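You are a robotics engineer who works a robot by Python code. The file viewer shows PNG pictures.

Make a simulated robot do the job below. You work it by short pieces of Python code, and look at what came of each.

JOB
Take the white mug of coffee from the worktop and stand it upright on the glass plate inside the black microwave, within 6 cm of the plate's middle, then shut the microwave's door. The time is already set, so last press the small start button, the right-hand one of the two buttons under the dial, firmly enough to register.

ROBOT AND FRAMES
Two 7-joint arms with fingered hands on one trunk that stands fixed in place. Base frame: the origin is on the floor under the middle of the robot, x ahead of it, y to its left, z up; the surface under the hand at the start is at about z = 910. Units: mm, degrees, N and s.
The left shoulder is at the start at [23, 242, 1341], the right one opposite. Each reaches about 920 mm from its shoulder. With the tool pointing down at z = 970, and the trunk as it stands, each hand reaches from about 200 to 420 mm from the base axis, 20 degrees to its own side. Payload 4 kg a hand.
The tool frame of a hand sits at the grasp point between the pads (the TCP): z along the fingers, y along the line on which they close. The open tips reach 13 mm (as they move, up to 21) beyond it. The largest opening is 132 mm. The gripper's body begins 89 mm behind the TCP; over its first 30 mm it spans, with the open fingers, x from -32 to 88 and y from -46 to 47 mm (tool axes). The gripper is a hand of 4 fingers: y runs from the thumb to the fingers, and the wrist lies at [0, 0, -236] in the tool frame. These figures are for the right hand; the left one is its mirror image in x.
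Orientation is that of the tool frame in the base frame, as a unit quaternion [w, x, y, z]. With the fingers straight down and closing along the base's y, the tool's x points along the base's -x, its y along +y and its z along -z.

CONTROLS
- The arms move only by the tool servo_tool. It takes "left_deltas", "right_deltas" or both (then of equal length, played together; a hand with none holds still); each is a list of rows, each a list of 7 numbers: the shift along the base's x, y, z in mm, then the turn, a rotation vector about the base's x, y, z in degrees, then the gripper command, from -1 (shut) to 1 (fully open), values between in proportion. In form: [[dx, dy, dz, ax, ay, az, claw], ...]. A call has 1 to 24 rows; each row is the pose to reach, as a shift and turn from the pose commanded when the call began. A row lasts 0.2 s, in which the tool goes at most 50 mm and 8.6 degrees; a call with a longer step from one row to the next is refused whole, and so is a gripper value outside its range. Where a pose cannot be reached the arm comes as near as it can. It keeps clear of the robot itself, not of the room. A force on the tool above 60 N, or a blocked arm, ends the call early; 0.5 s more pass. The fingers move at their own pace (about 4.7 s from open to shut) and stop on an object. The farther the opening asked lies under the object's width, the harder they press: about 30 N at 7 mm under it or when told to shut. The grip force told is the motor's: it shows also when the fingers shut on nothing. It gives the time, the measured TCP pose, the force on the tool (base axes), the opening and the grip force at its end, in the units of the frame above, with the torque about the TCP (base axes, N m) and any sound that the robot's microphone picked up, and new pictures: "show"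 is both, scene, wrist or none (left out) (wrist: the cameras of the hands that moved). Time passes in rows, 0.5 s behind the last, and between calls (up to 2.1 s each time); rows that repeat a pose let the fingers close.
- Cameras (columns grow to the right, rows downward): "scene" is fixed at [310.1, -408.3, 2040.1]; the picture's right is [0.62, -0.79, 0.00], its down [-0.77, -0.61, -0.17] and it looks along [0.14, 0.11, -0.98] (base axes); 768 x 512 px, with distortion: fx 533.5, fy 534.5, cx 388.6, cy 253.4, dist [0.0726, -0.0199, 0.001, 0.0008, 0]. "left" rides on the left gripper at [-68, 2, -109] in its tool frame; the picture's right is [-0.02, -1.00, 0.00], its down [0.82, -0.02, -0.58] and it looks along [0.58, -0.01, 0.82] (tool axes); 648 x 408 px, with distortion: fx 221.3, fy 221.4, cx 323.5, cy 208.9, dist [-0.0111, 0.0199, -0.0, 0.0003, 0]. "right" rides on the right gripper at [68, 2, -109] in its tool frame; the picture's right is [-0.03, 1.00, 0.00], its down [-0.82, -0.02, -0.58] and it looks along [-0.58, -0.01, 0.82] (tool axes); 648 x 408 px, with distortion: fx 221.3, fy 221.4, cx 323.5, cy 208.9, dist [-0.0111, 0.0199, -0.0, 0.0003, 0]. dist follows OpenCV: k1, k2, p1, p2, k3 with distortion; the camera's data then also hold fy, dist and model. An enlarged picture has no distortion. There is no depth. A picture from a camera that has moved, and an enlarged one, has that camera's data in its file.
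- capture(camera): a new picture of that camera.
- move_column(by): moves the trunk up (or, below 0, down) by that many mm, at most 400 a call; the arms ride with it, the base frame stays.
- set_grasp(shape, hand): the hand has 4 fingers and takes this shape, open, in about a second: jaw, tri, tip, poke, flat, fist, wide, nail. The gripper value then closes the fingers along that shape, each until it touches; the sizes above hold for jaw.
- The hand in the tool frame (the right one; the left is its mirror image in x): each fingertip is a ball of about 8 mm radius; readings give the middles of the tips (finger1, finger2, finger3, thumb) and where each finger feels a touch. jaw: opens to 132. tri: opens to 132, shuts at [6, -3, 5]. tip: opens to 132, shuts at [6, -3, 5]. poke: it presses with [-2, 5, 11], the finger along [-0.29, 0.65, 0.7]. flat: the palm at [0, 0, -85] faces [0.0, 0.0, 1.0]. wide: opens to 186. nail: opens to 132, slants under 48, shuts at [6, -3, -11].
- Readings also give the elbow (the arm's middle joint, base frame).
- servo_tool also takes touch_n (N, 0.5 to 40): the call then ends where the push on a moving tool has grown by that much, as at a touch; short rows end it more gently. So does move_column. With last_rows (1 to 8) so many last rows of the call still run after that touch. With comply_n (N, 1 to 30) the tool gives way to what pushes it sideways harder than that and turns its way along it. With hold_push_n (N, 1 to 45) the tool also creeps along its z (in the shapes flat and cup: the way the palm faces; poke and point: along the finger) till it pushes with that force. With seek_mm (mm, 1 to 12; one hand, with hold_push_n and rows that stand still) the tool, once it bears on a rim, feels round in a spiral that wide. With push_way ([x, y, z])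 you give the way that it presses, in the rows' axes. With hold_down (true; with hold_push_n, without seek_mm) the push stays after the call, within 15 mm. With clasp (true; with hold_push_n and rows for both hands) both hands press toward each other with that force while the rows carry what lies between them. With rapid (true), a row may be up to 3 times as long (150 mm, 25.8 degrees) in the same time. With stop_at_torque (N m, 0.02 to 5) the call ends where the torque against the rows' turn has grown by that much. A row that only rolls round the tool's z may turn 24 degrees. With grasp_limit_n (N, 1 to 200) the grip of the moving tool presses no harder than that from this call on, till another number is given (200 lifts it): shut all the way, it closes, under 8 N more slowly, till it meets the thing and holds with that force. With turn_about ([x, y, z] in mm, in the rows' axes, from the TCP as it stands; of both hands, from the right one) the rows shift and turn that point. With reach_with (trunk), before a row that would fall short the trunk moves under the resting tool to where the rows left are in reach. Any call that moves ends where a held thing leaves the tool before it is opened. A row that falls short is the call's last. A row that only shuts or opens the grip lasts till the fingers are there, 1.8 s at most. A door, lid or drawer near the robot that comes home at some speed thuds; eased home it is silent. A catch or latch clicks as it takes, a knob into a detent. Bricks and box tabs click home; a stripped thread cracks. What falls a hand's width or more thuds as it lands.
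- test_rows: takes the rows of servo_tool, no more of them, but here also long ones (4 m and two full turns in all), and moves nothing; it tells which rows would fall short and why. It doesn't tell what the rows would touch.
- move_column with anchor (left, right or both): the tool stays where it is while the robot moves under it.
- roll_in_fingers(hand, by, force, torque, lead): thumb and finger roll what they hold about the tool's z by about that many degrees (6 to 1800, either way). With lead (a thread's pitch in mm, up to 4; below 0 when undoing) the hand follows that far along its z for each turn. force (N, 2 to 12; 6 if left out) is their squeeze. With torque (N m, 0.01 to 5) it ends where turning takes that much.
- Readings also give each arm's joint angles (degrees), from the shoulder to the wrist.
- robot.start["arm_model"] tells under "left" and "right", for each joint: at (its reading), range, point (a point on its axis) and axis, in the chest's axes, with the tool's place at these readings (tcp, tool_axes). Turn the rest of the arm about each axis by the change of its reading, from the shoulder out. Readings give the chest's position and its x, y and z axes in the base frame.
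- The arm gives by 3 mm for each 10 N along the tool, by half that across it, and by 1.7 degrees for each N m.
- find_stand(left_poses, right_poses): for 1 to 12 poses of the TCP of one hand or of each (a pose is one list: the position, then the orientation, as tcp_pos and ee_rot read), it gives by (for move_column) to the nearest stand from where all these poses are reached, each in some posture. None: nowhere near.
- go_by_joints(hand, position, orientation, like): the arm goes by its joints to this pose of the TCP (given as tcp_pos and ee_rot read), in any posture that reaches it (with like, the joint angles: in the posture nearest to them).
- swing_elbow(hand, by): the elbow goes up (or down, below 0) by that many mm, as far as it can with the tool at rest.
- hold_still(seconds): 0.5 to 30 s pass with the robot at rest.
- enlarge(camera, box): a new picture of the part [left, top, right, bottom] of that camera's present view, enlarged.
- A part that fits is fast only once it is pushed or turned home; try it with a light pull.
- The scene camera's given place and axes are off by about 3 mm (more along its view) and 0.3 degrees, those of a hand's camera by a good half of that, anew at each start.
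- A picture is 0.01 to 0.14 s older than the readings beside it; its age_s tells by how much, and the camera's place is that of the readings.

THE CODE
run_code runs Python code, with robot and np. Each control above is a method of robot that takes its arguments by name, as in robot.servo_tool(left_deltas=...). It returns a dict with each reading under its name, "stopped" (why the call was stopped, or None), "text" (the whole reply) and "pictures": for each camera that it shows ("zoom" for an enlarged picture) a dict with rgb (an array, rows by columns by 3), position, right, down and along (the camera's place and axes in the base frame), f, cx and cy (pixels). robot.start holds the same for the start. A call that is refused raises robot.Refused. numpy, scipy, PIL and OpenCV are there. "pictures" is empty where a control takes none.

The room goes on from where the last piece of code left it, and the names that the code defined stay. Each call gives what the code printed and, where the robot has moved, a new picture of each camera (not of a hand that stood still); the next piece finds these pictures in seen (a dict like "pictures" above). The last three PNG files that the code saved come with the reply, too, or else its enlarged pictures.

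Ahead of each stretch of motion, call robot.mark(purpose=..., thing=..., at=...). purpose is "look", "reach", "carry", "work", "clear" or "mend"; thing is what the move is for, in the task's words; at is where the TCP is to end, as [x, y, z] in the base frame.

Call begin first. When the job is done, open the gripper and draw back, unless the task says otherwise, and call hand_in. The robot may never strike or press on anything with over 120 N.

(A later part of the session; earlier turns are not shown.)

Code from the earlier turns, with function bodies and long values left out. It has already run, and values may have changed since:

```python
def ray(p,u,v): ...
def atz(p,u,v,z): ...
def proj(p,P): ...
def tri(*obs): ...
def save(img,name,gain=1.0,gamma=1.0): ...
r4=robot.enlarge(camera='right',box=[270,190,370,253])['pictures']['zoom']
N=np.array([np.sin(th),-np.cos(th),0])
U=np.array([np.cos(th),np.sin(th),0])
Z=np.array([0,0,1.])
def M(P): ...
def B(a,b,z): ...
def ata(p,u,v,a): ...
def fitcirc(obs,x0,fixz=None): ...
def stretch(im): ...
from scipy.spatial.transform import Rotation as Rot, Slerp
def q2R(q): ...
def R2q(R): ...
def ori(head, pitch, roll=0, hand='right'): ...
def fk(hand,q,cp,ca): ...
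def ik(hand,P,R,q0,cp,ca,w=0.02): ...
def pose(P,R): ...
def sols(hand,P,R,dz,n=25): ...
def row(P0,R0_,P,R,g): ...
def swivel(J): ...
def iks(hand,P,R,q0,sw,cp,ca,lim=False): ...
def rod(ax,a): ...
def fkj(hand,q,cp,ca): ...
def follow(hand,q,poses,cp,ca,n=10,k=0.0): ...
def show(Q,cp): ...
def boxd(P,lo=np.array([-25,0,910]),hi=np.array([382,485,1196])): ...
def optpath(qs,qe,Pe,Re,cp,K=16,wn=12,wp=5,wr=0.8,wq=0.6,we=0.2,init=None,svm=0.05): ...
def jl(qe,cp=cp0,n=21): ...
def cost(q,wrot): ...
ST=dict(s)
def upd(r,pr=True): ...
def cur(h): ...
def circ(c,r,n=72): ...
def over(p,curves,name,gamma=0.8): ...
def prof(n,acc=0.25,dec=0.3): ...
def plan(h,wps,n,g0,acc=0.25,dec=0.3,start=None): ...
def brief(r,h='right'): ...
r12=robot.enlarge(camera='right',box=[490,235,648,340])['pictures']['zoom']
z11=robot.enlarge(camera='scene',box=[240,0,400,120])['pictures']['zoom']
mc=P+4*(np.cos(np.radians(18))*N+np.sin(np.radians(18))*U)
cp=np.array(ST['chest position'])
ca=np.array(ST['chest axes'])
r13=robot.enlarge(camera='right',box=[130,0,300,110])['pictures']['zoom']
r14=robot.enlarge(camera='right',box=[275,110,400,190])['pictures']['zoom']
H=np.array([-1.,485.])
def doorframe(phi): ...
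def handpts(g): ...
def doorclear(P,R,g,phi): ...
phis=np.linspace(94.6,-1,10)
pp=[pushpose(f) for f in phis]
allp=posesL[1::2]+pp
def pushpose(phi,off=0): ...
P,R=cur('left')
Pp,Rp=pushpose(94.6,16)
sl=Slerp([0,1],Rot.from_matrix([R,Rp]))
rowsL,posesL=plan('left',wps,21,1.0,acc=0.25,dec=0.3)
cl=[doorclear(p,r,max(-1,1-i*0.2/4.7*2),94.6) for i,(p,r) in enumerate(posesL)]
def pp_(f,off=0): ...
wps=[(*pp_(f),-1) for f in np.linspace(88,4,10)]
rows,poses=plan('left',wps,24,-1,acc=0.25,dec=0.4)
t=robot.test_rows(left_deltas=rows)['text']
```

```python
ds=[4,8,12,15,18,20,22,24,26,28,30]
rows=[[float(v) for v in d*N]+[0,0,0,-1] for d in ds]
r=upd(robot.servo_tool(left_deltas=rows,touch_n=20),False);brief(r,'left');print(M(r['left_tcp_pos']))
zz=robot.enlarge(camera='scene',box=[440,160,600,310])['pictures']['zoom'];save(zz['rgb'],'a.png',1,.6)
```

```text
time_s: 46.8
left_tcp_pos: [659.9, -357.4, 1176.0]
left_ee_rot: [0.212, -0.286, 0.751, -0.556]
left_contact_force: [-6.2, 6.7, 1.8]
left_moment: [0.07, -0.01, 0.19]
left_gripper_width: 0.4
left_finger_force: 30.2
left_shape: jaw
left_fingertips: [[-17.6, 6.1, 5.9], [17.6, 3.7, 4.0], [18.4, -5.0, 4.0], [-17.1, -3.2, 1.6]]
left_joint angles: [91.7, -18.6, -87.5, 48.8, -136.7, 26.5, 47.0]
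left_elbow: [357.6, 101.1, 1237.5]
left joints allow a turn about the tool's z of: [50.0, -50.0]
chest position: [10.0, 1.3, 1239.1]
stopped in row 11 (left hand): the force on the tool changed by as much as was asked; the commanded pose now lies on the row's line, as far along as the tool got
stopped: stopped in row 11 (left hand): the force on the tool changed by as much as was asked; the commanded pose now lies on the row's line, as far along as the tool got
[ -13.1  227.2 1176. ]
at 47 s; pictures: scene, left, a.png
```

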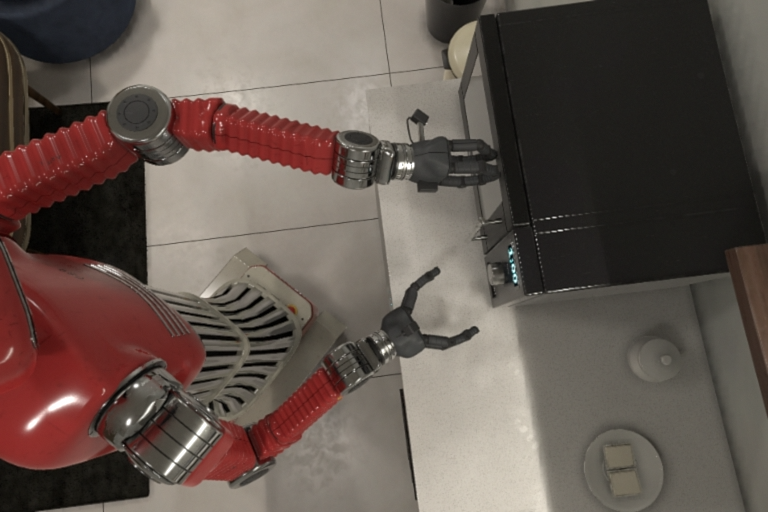

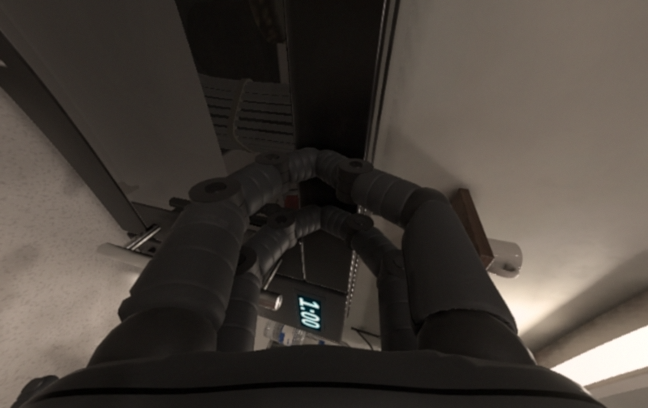

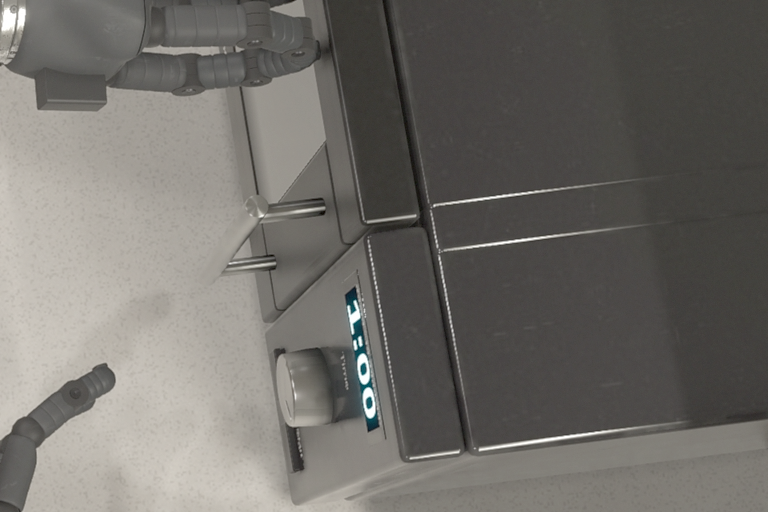

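```python
print([k for k in r if 'sound' in k or 'hear' in k]); 
za=robot.enlarge(camera='scene',box=[495,205,555,245])['pictures']['zoom'];save(za['rgb'],'a.png',1.5,.6)
zb=robot.enlarge(camera='scene',box=[460,5,520,45])['pictures']['zoom'];save(zb['rgb'],'b.png',1.5,.6)
zc=robot.enlarge(camera='right',box=[220,60,360,180])['pictures']['zoom'];save(zc['rgb'],'c.png',1.5,.6)
```

```text
[]
at 47 s; pictures: a.png, b.png, c.png
```

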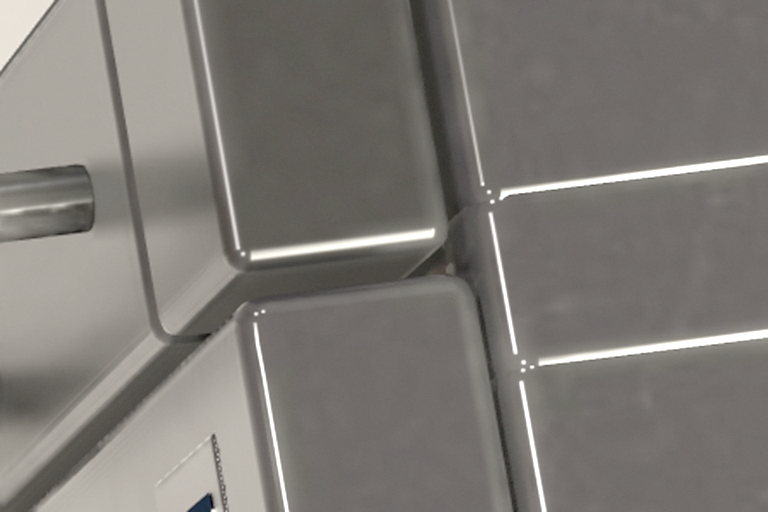

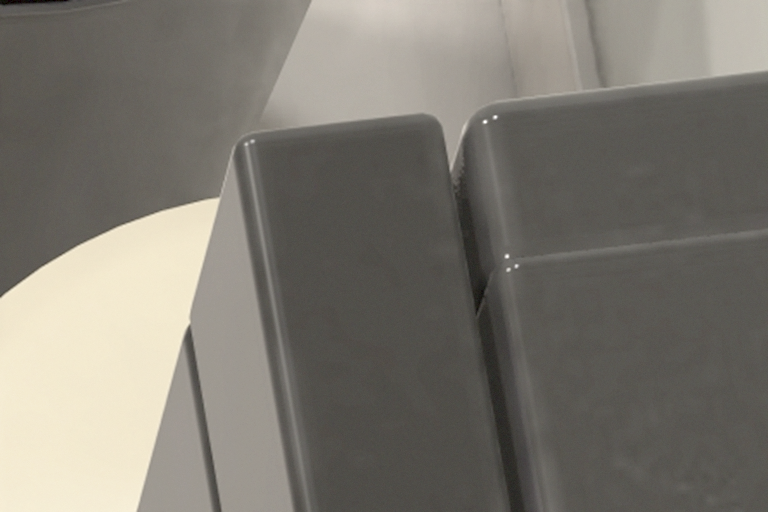

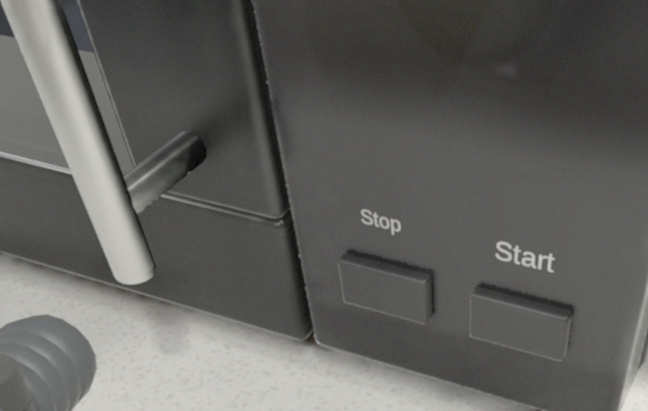

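```python
print('free end',M(atz(za,243,254,1196)),M(atz(za,492,201,1196)),'hinge end',M(atz(zb,250,141,1196)),M(atz(zb,486,122,1196)))
P,R=cur('left');Pc=B(-135,255,1190)
robot.mark(purpose='clear',thing="microwave's door",at=[float(v) for v in Pc])
rows,poses=plan('left',[(B(-60,233,1180),ori(-4,19,-90,'left'),1),(Pc,ori(-6,24,-90,'left'),1)],6,-1)
rows[0][6]=-1
r=upd(robot.servo_tool(left_deltas=rows),False);brief(r,'left')
za2=robot.enlarge(camera='scene',box=[495,205,555,245])['pictures']['zoom'];save(za2['rgb'],'a.png',1.5,.6)
for a_,b_,c_ in [((219,115),(490,311),(436,282)),((283,161),(296,246),(297,245)),((279,188),(357,209),(299,180)),((214,143),(569,286),(444,216))]:
    X,e=tri((r4,*a_),(r12,*b_),(r14,*c_));print(M(X),e,M(ata(r14,*c_,-3.5)))
```

```text
free end [  -0.5  114.5 1196. ] [  31.8  117.5 1196. ] hinge end [  -2.8  483.9 1196. ] [  29.2  482.9 1196. ]
max step 28.0 mm 1.9 deg
time_s: 48.5
left_tcp_pos: [596.0, -253.4, 1187.9]
left_ee_rot: [0.179, -0.274, 0.792, -0.515]
left_contact_force: [-0.2, -0.4, -0.4]
left_moment: [0.04, 0.03, 0.01]
left_gripper_width: 67.3
left_finger_force: 0.1
left_shape: jaw
left_fingertips: [[-17.8, 40.8, 5.5], [17.8, 42.2, 5.2], [18.1, -41.1, 5.8], [-17.8, -42.7, 4.9]]
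left_joint angles: [95.0, 3.8, -86.1, 85.5, -132.5, 40.7, 50.0]
left_elbow: [382.5, 234.1, 1258.7]
left joints allow a turn about the tool's z of: [300.0, -160.0]
chest position: [12.2, -0.7, 1240.2]
stopped: None
[ -2.8  18.5 949. ] [1.4, 1.6, 0.2] [ -3.5  18.4 949.4]
[ -3.5  47.8 949.5] [1.5, 1.6, 0.1] [ -3.5  47.9 949.3]
[ -2.3  47.9 964.3] [1.6, 1.8, 0.2] [ -3.5  47.6 965. ]
[ -2.4  18.7 964.2] [0.8, 0.7, 0.1] [ -3.5  18.5 965.1]
at 49 s; pictures: scene, left, a.png
```

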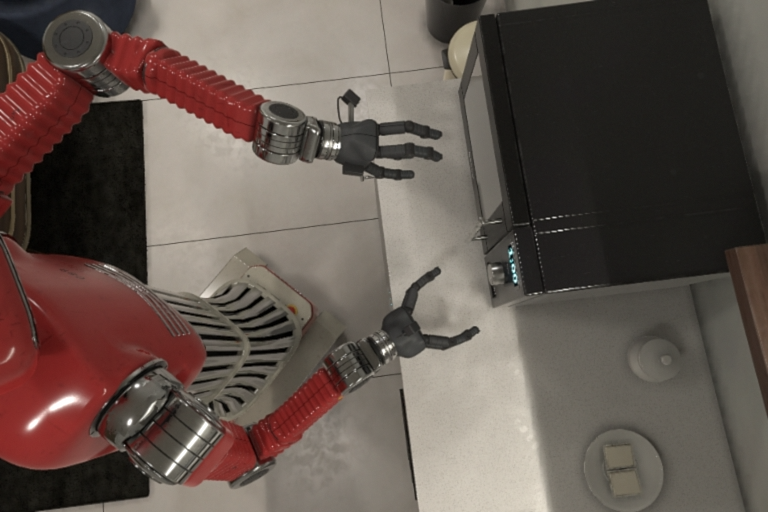

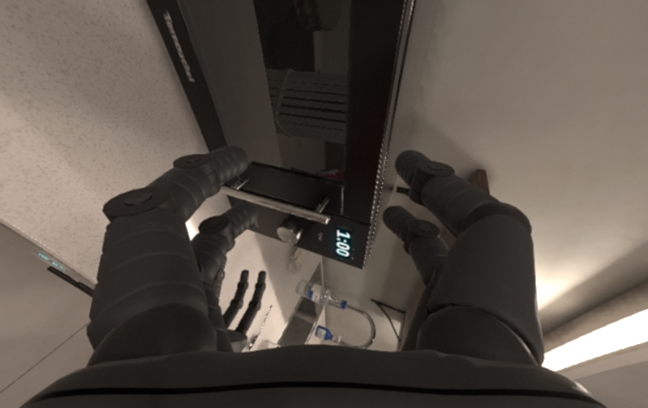

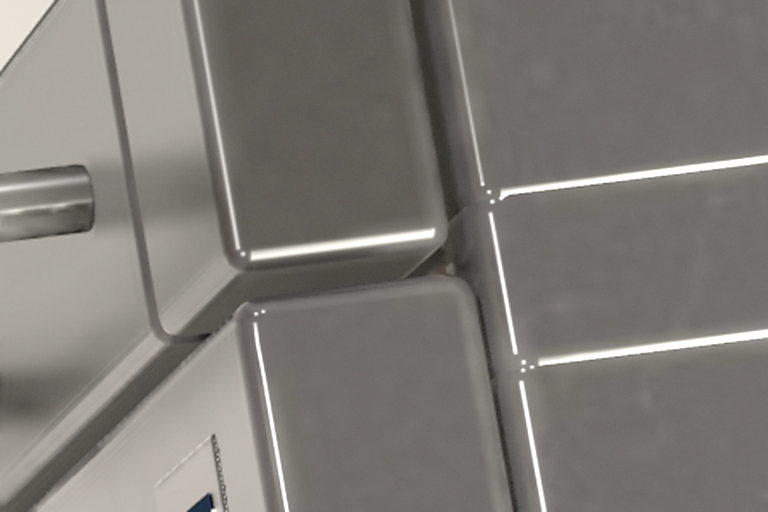

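```python
BT=B(-3.3,33,957)
robot.mark(purpose='reach',thing='start button',at=[float(v) for v in BT-12*N])
r=upd(robot.set_grasp(shape='poke',hand='right'),False);brief(r)
zz=robot.enlarge(camera='scene',box=[360,230,540,380])['pictures']['zoom']
```

```text
time_s: 50.4
right_tcp_pos: [452.8, -449.1, 1001.7]
right_ee_rot: [0.106, 0.79, -0.141, 0.588]
right_contact_force: [0.3, 0.0, 0.5]
right_moment: [-0.02, 0.0, 0.04]
right_gripper_width: 0.2
right_finger_force: 0.1
right_shape: poke
right_fingertips: [[17.6, 11.4, -28.7], [-18.3, 9.9, -31.4], [-18.3, -9.7, -29.6], [1.3, 0.6, 4.3]]
right_joint angles: [-12.7, 8.5, 24.3, 138.7, 6.7, -54.1, 98.7]
right_elbow: [-32.9, -305.4, 897.5]
chest position: [12.2, -0.7, 1240.2]
stopped: None
at 50 s; pictures: scene, right, left, 129_zoom.png
```

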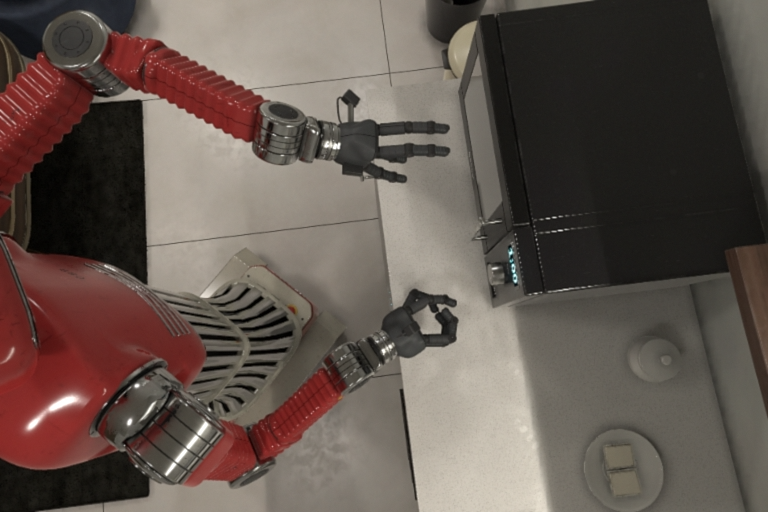

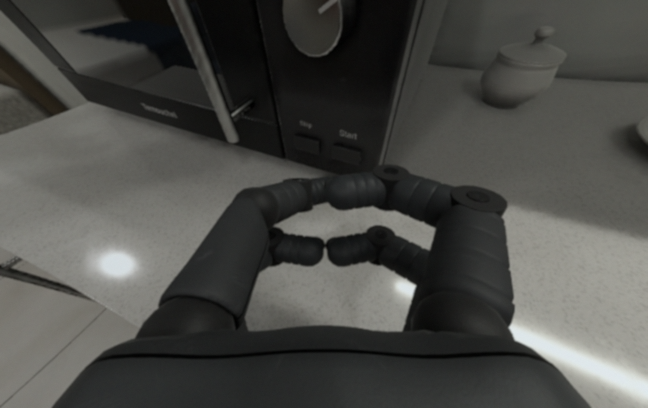

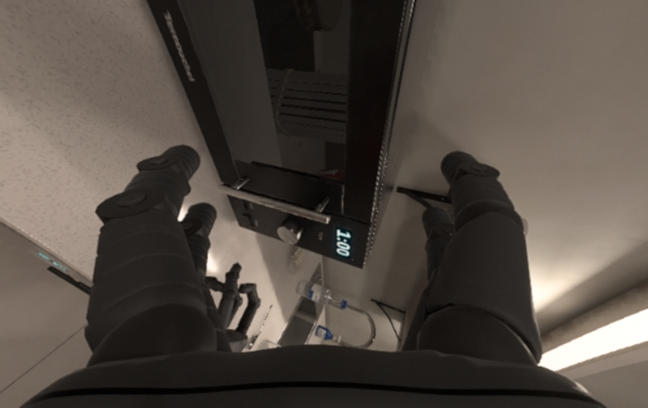

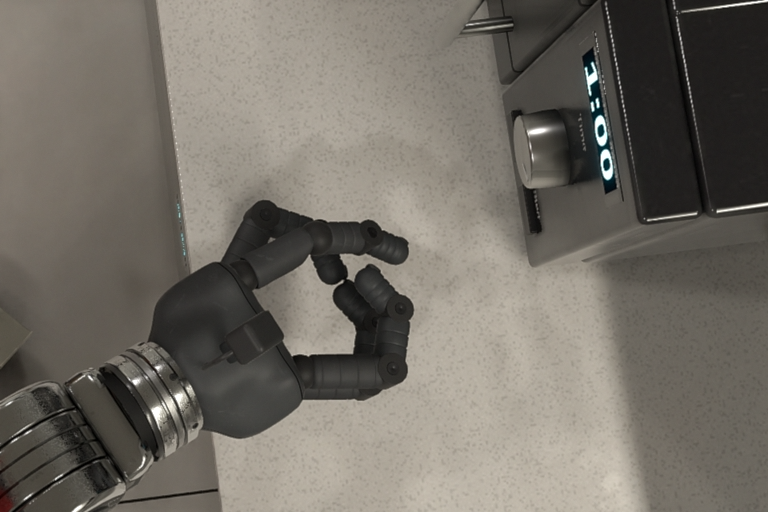

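```python
tip=np.array(ST['right_fingertips'][3]);RB=ori(10,17)
Pb=BT-8*N-RB@tip;print(M(Pb))
rows,poses=plan('right',[(Pb-45*N-4*U+10*Z,ori(14,17),1),(Pb-10*N,RB,1)],7,1)
t=robot.test_rows(right_deltas=rows)['text'];print(t)
if t.startswith('every'):
    r=upd(robot.servo_tool(right_deltas=rows),False);brief(r)
    P,R=cur('right');print('tip',M(P+R@np.array(ST['right_fingertips'][3])))
    r15=robot.enlarge(camera='right',box=[220,110,420,240])['pictures']['zoom']
    over(r15,[[B(-3.3,b,z) for b in (18.5,47.8,61.5,91) for z in (949.3,965)]],'a.png',.5)
    zz=robot.enlarge(camera='scene',box=[455,255,535,315])['pictures']['zoom'];save(zz['rgb'],'b.png',1,.6)
    zl=robot.enlarge(camera='left',box=[205,190,295,260])['pictures']['zoom'];save(zl['rgb'],'c.png',1.5,.55)
```

```text
[-15.8  32.8 957. ]
max step 16.9 mm 3.4 deg
every row is in reach
right fingertips at the last pose, as now bent (base frame): [[488.0, -483.0, 982.0], [478.0, -475.0, 948.0], [491.0, -459.0, 948.0], [515.0, -490.0, 956.0]]
time_s: 52.3
right_tcp_pos: [512.1, -487.2, 956.4]
right_ee_rot: [0.176, 0.767, -0.24, 0.568]
right_contact_force: [-0.5, -0.9, -0.2]
right_moment: [0.01, 0.01, 0.0]
right_gripper_width: 0.2
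right_finger_force: 0.0
right_shape: poke
right_fingertips: [[17.9, 12.5, -33.0], [-18.1, 11.3, -32.7], [-18.3, -11.2, -33.3], [0.0, -0.4, 5.5]]
right_joint angles: [1.6, -2.3, 22.7, 122.5, -16.0, -49.1, 102.6]
right_elbow: [54.7, -240.3, 886.2]
right joints allow a turn about the tool's z of: [20.0, -360.0]
chest position: [11.7, -0.0, 1239.9]
stopped: None
tip [-20.7  32.2 954.8]
at 52 s; pictures: scene, right, a.png, b.png, c.png
```

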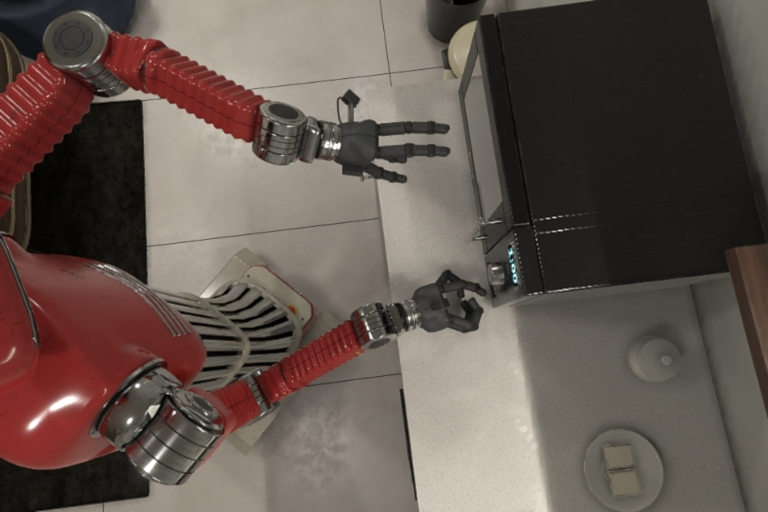

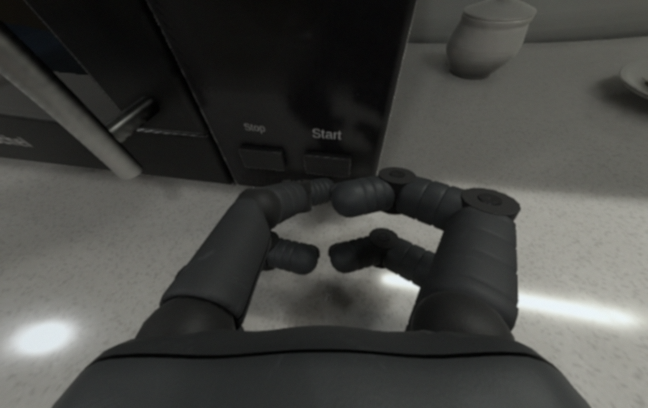

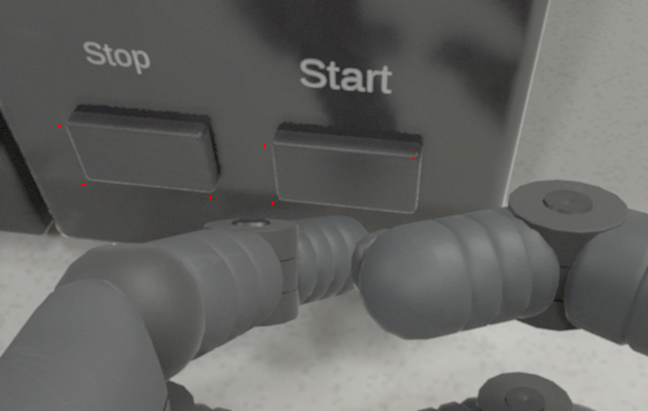

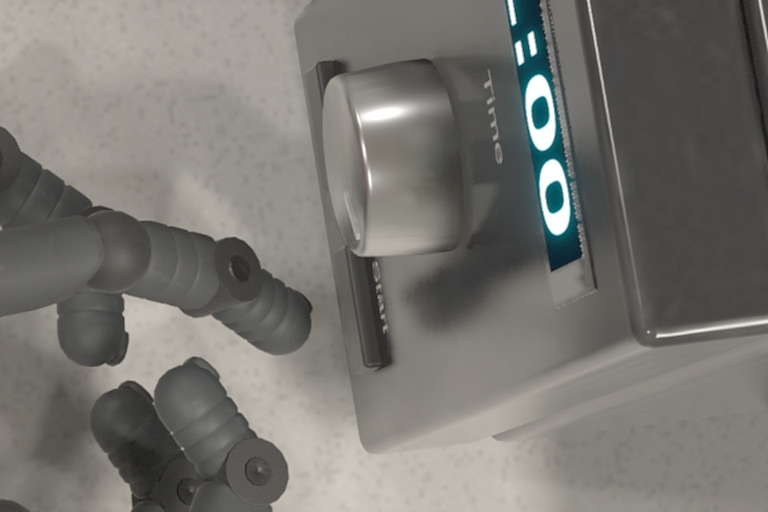

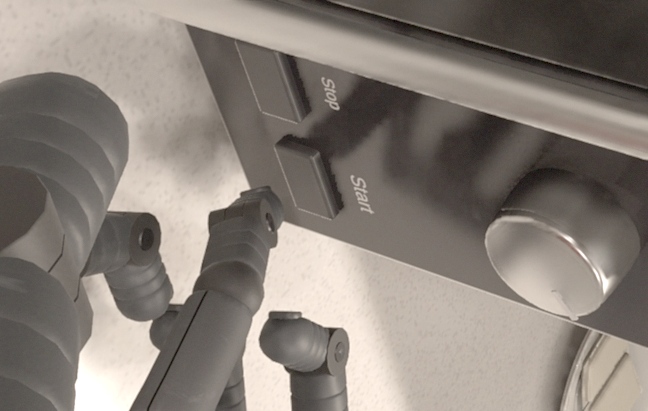

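```python
robot.mark(purpose='work',thing='start button',at=[float(v) for v in Pb+3*N])
ds=[4,7,9,11,13,15,17,19,21,23,25,15,-5]
rows=[[float(v) for v in d*N+(2 if i==0 else 2.8)*Z]+[0,0,0,1] for i,d in enumerate(ds)]
r=upd(robot.servo_tool(right_deltas=rows,touch_n=12,last_rows=2),False);brief(r)
P,R=cur('right');print('tip',M(P+R@np.array(ST['right_fingertips'][3])))
zz=robot.enlarge(camera='scene',box=[420,130,620,320])['pictures']['zoom'];save(zz['rgb'],'b.png',1,.7)
```

```text
time_s: 55.2
right_tcp_pos: [498.2, -471.1, 958.5]
right_ee_rot: [0.178, 0.768, -0.242, 0.566]
right_contact_force: [0.0, -0.7, -0.4]
right_moment: [-0.02, 0.0, 0.05]
right_gripper_width: 0.2
right_finger_force: 0.1
right_shape: poke
right_fingertips: [[17.9, 12.5, -33.0], [-18.1, 11.3, -32.7], [-18.3, -11.2, -33.3], [0.0, -0.4, 5.5]]
right_joint angles: [-0.3, -5.0, 22.0, 125.8, -17.4, -49.4, 101.7]
right_elbow: [43.8, -223.7, 885.7]
right joints allow a turn about the tool's z of: [10.0, -360.0]
a touch in row 7; it went on from row 12
chest position: [11.9, -0.2, 1239.9]
heard: click
stopped: None
tip [-41.9  33.8 956.9]
at 55 s; pictures: scene, right, b.png
```

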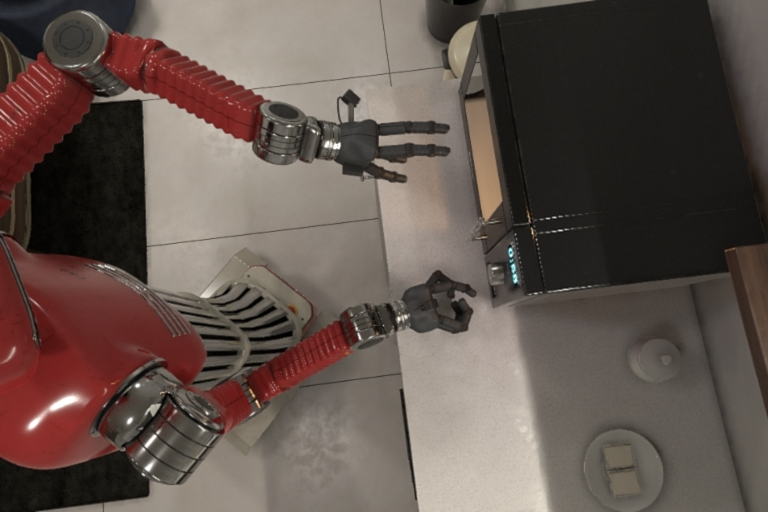

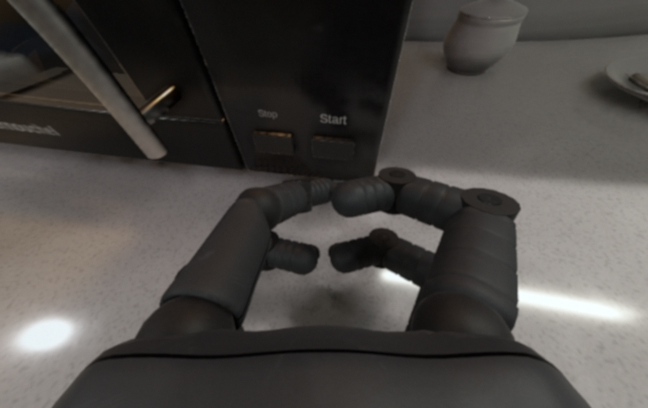

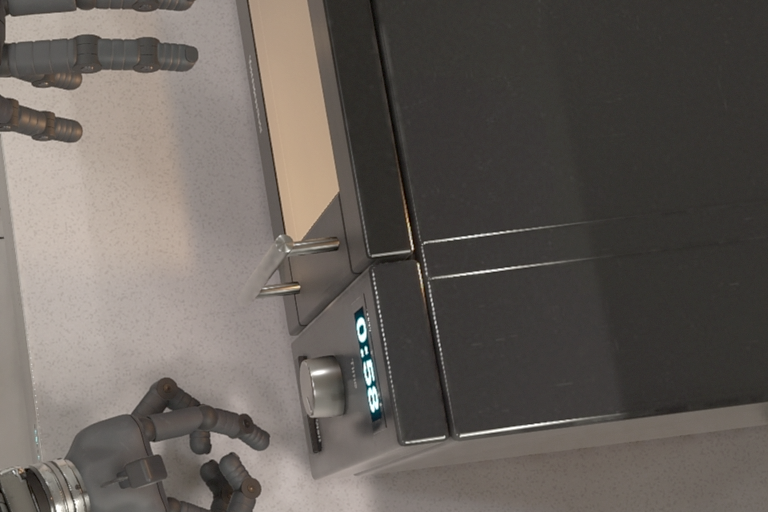

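```python
Pc=B(-115,10,1010)
robot.mark(purpose='clear',thing='start button',at=[float(v) for v in Pc])
rows,poses=plan('right',[(Pc,ori(10,15),1)],5,1)
t=robot.test_rows(right_deltas=rows)['text'];print(t)
if t.startswith('every'):
    r=upd(robot.servo_tool(right_deltas=rows),False);print(r['stopped'])
    r=upd(robot.set_grasp(shape='jaw',hand='right'))
zl=robot.enlarge(camera='left',box=[170,0,470,290])['pictures']['zoom'];save(zl['rgb'],'c.png',1,.7)
```

```text
max step 23.6 mm 0.6 deg
every row is in reach
right fingertips at the last pose, as now bent (base frame): [[405.0, -435.0, 1036.0], [399.0, -429.0, 1001.0], [411.0, -411.0, 1001.0], [440.0, -444.0, 1009.0]]
None
time_s: 57.9
left_tcp_pos: [594.6, -252.4, 1186.7]
left_ee_rot: [0.179, -0.274, 0.792, -0.515]
left_contact_force: [0.1, 0.2, 0.3]
left_moment: [-0.02, -0.01, 0.02]
left_gripper_width: 131.4
left_finger_force: 0.1
left_shape: jaw
left_fingertips: [[-18.0, 75.1, 4.9], [18.3, 73.6, 5.1], [17.6, -73.4, 5.4], [-17.8, -74.2, 4.8]]
left_joint angles: [95.1, 3.8, -86.0, 85.6, -132.4, 40.9, 50.1]
left_elbow: [383.9, 235.9, 1257.8]
right_tcp_pos: [433.7, -440.9, 1010.2]
right_ee_rot: [0.182, 0.756, -0.239, 0.582]
right_contact_force: [0.8, 0.6, 0.4]
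right_moment: [0.0, -0.04, 0.01]
right_gripper_width: 130.2
right_finger_force: 0.1
right_shape: jaw
right_fingertips: [[17.7, 71.9, 6.2], [-18.2, 72.2, 5.5], [-18.8, -72.1, 5.0], [15.3, -73.2, 6.1]]
right_joint angles: [-7.8, -8.5, 19.6, 142.0, -18.0, -55.1, 99.9]
right_elbow: [-2.4, -201.2, 890.3]
trunk travel left (down, up): [-466.0, 289.0]
chest position: [11.7, -0.1, 1239.5]
chest axes: [[0.9992, 0.0, -0.0411], [0.0, 1.0, 0.0], [0.0411, 0.0, 0.9992]]
at 58 s; pictures: scene, right, c.png
```

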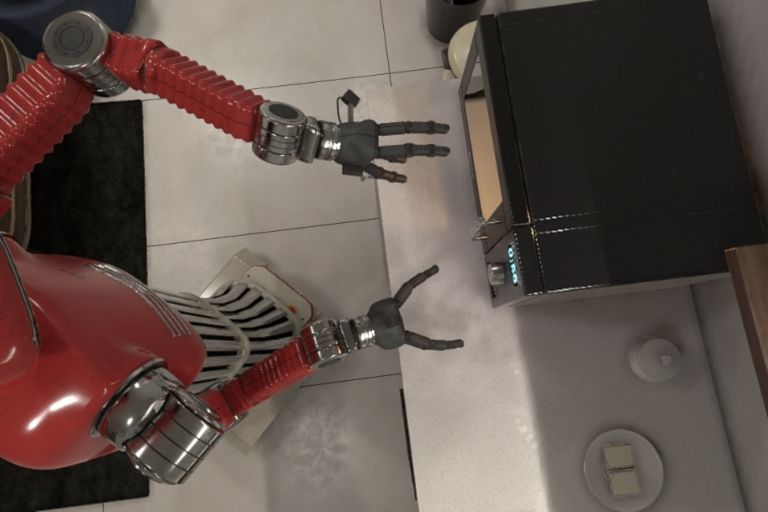

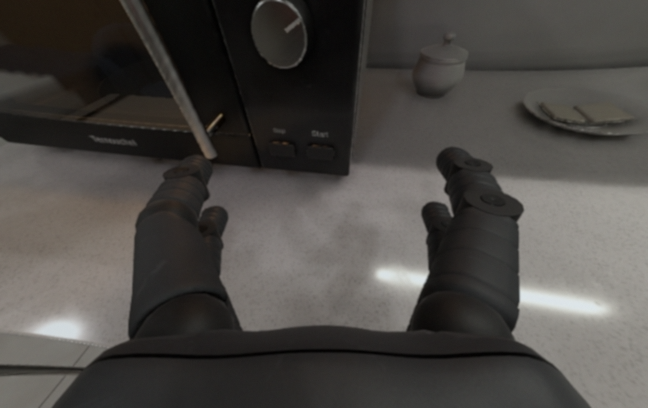

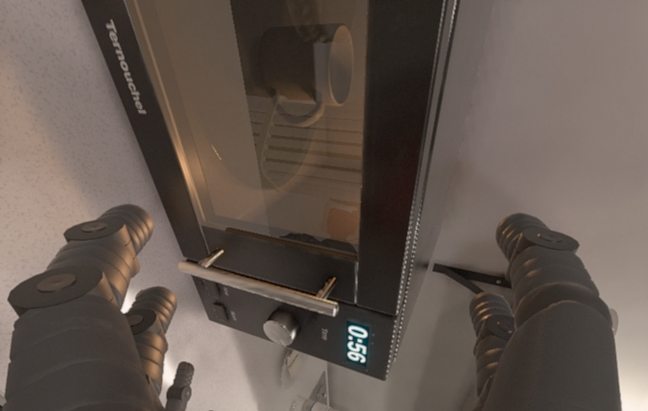

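Request:
hand_in()

```text
Handed in.
```

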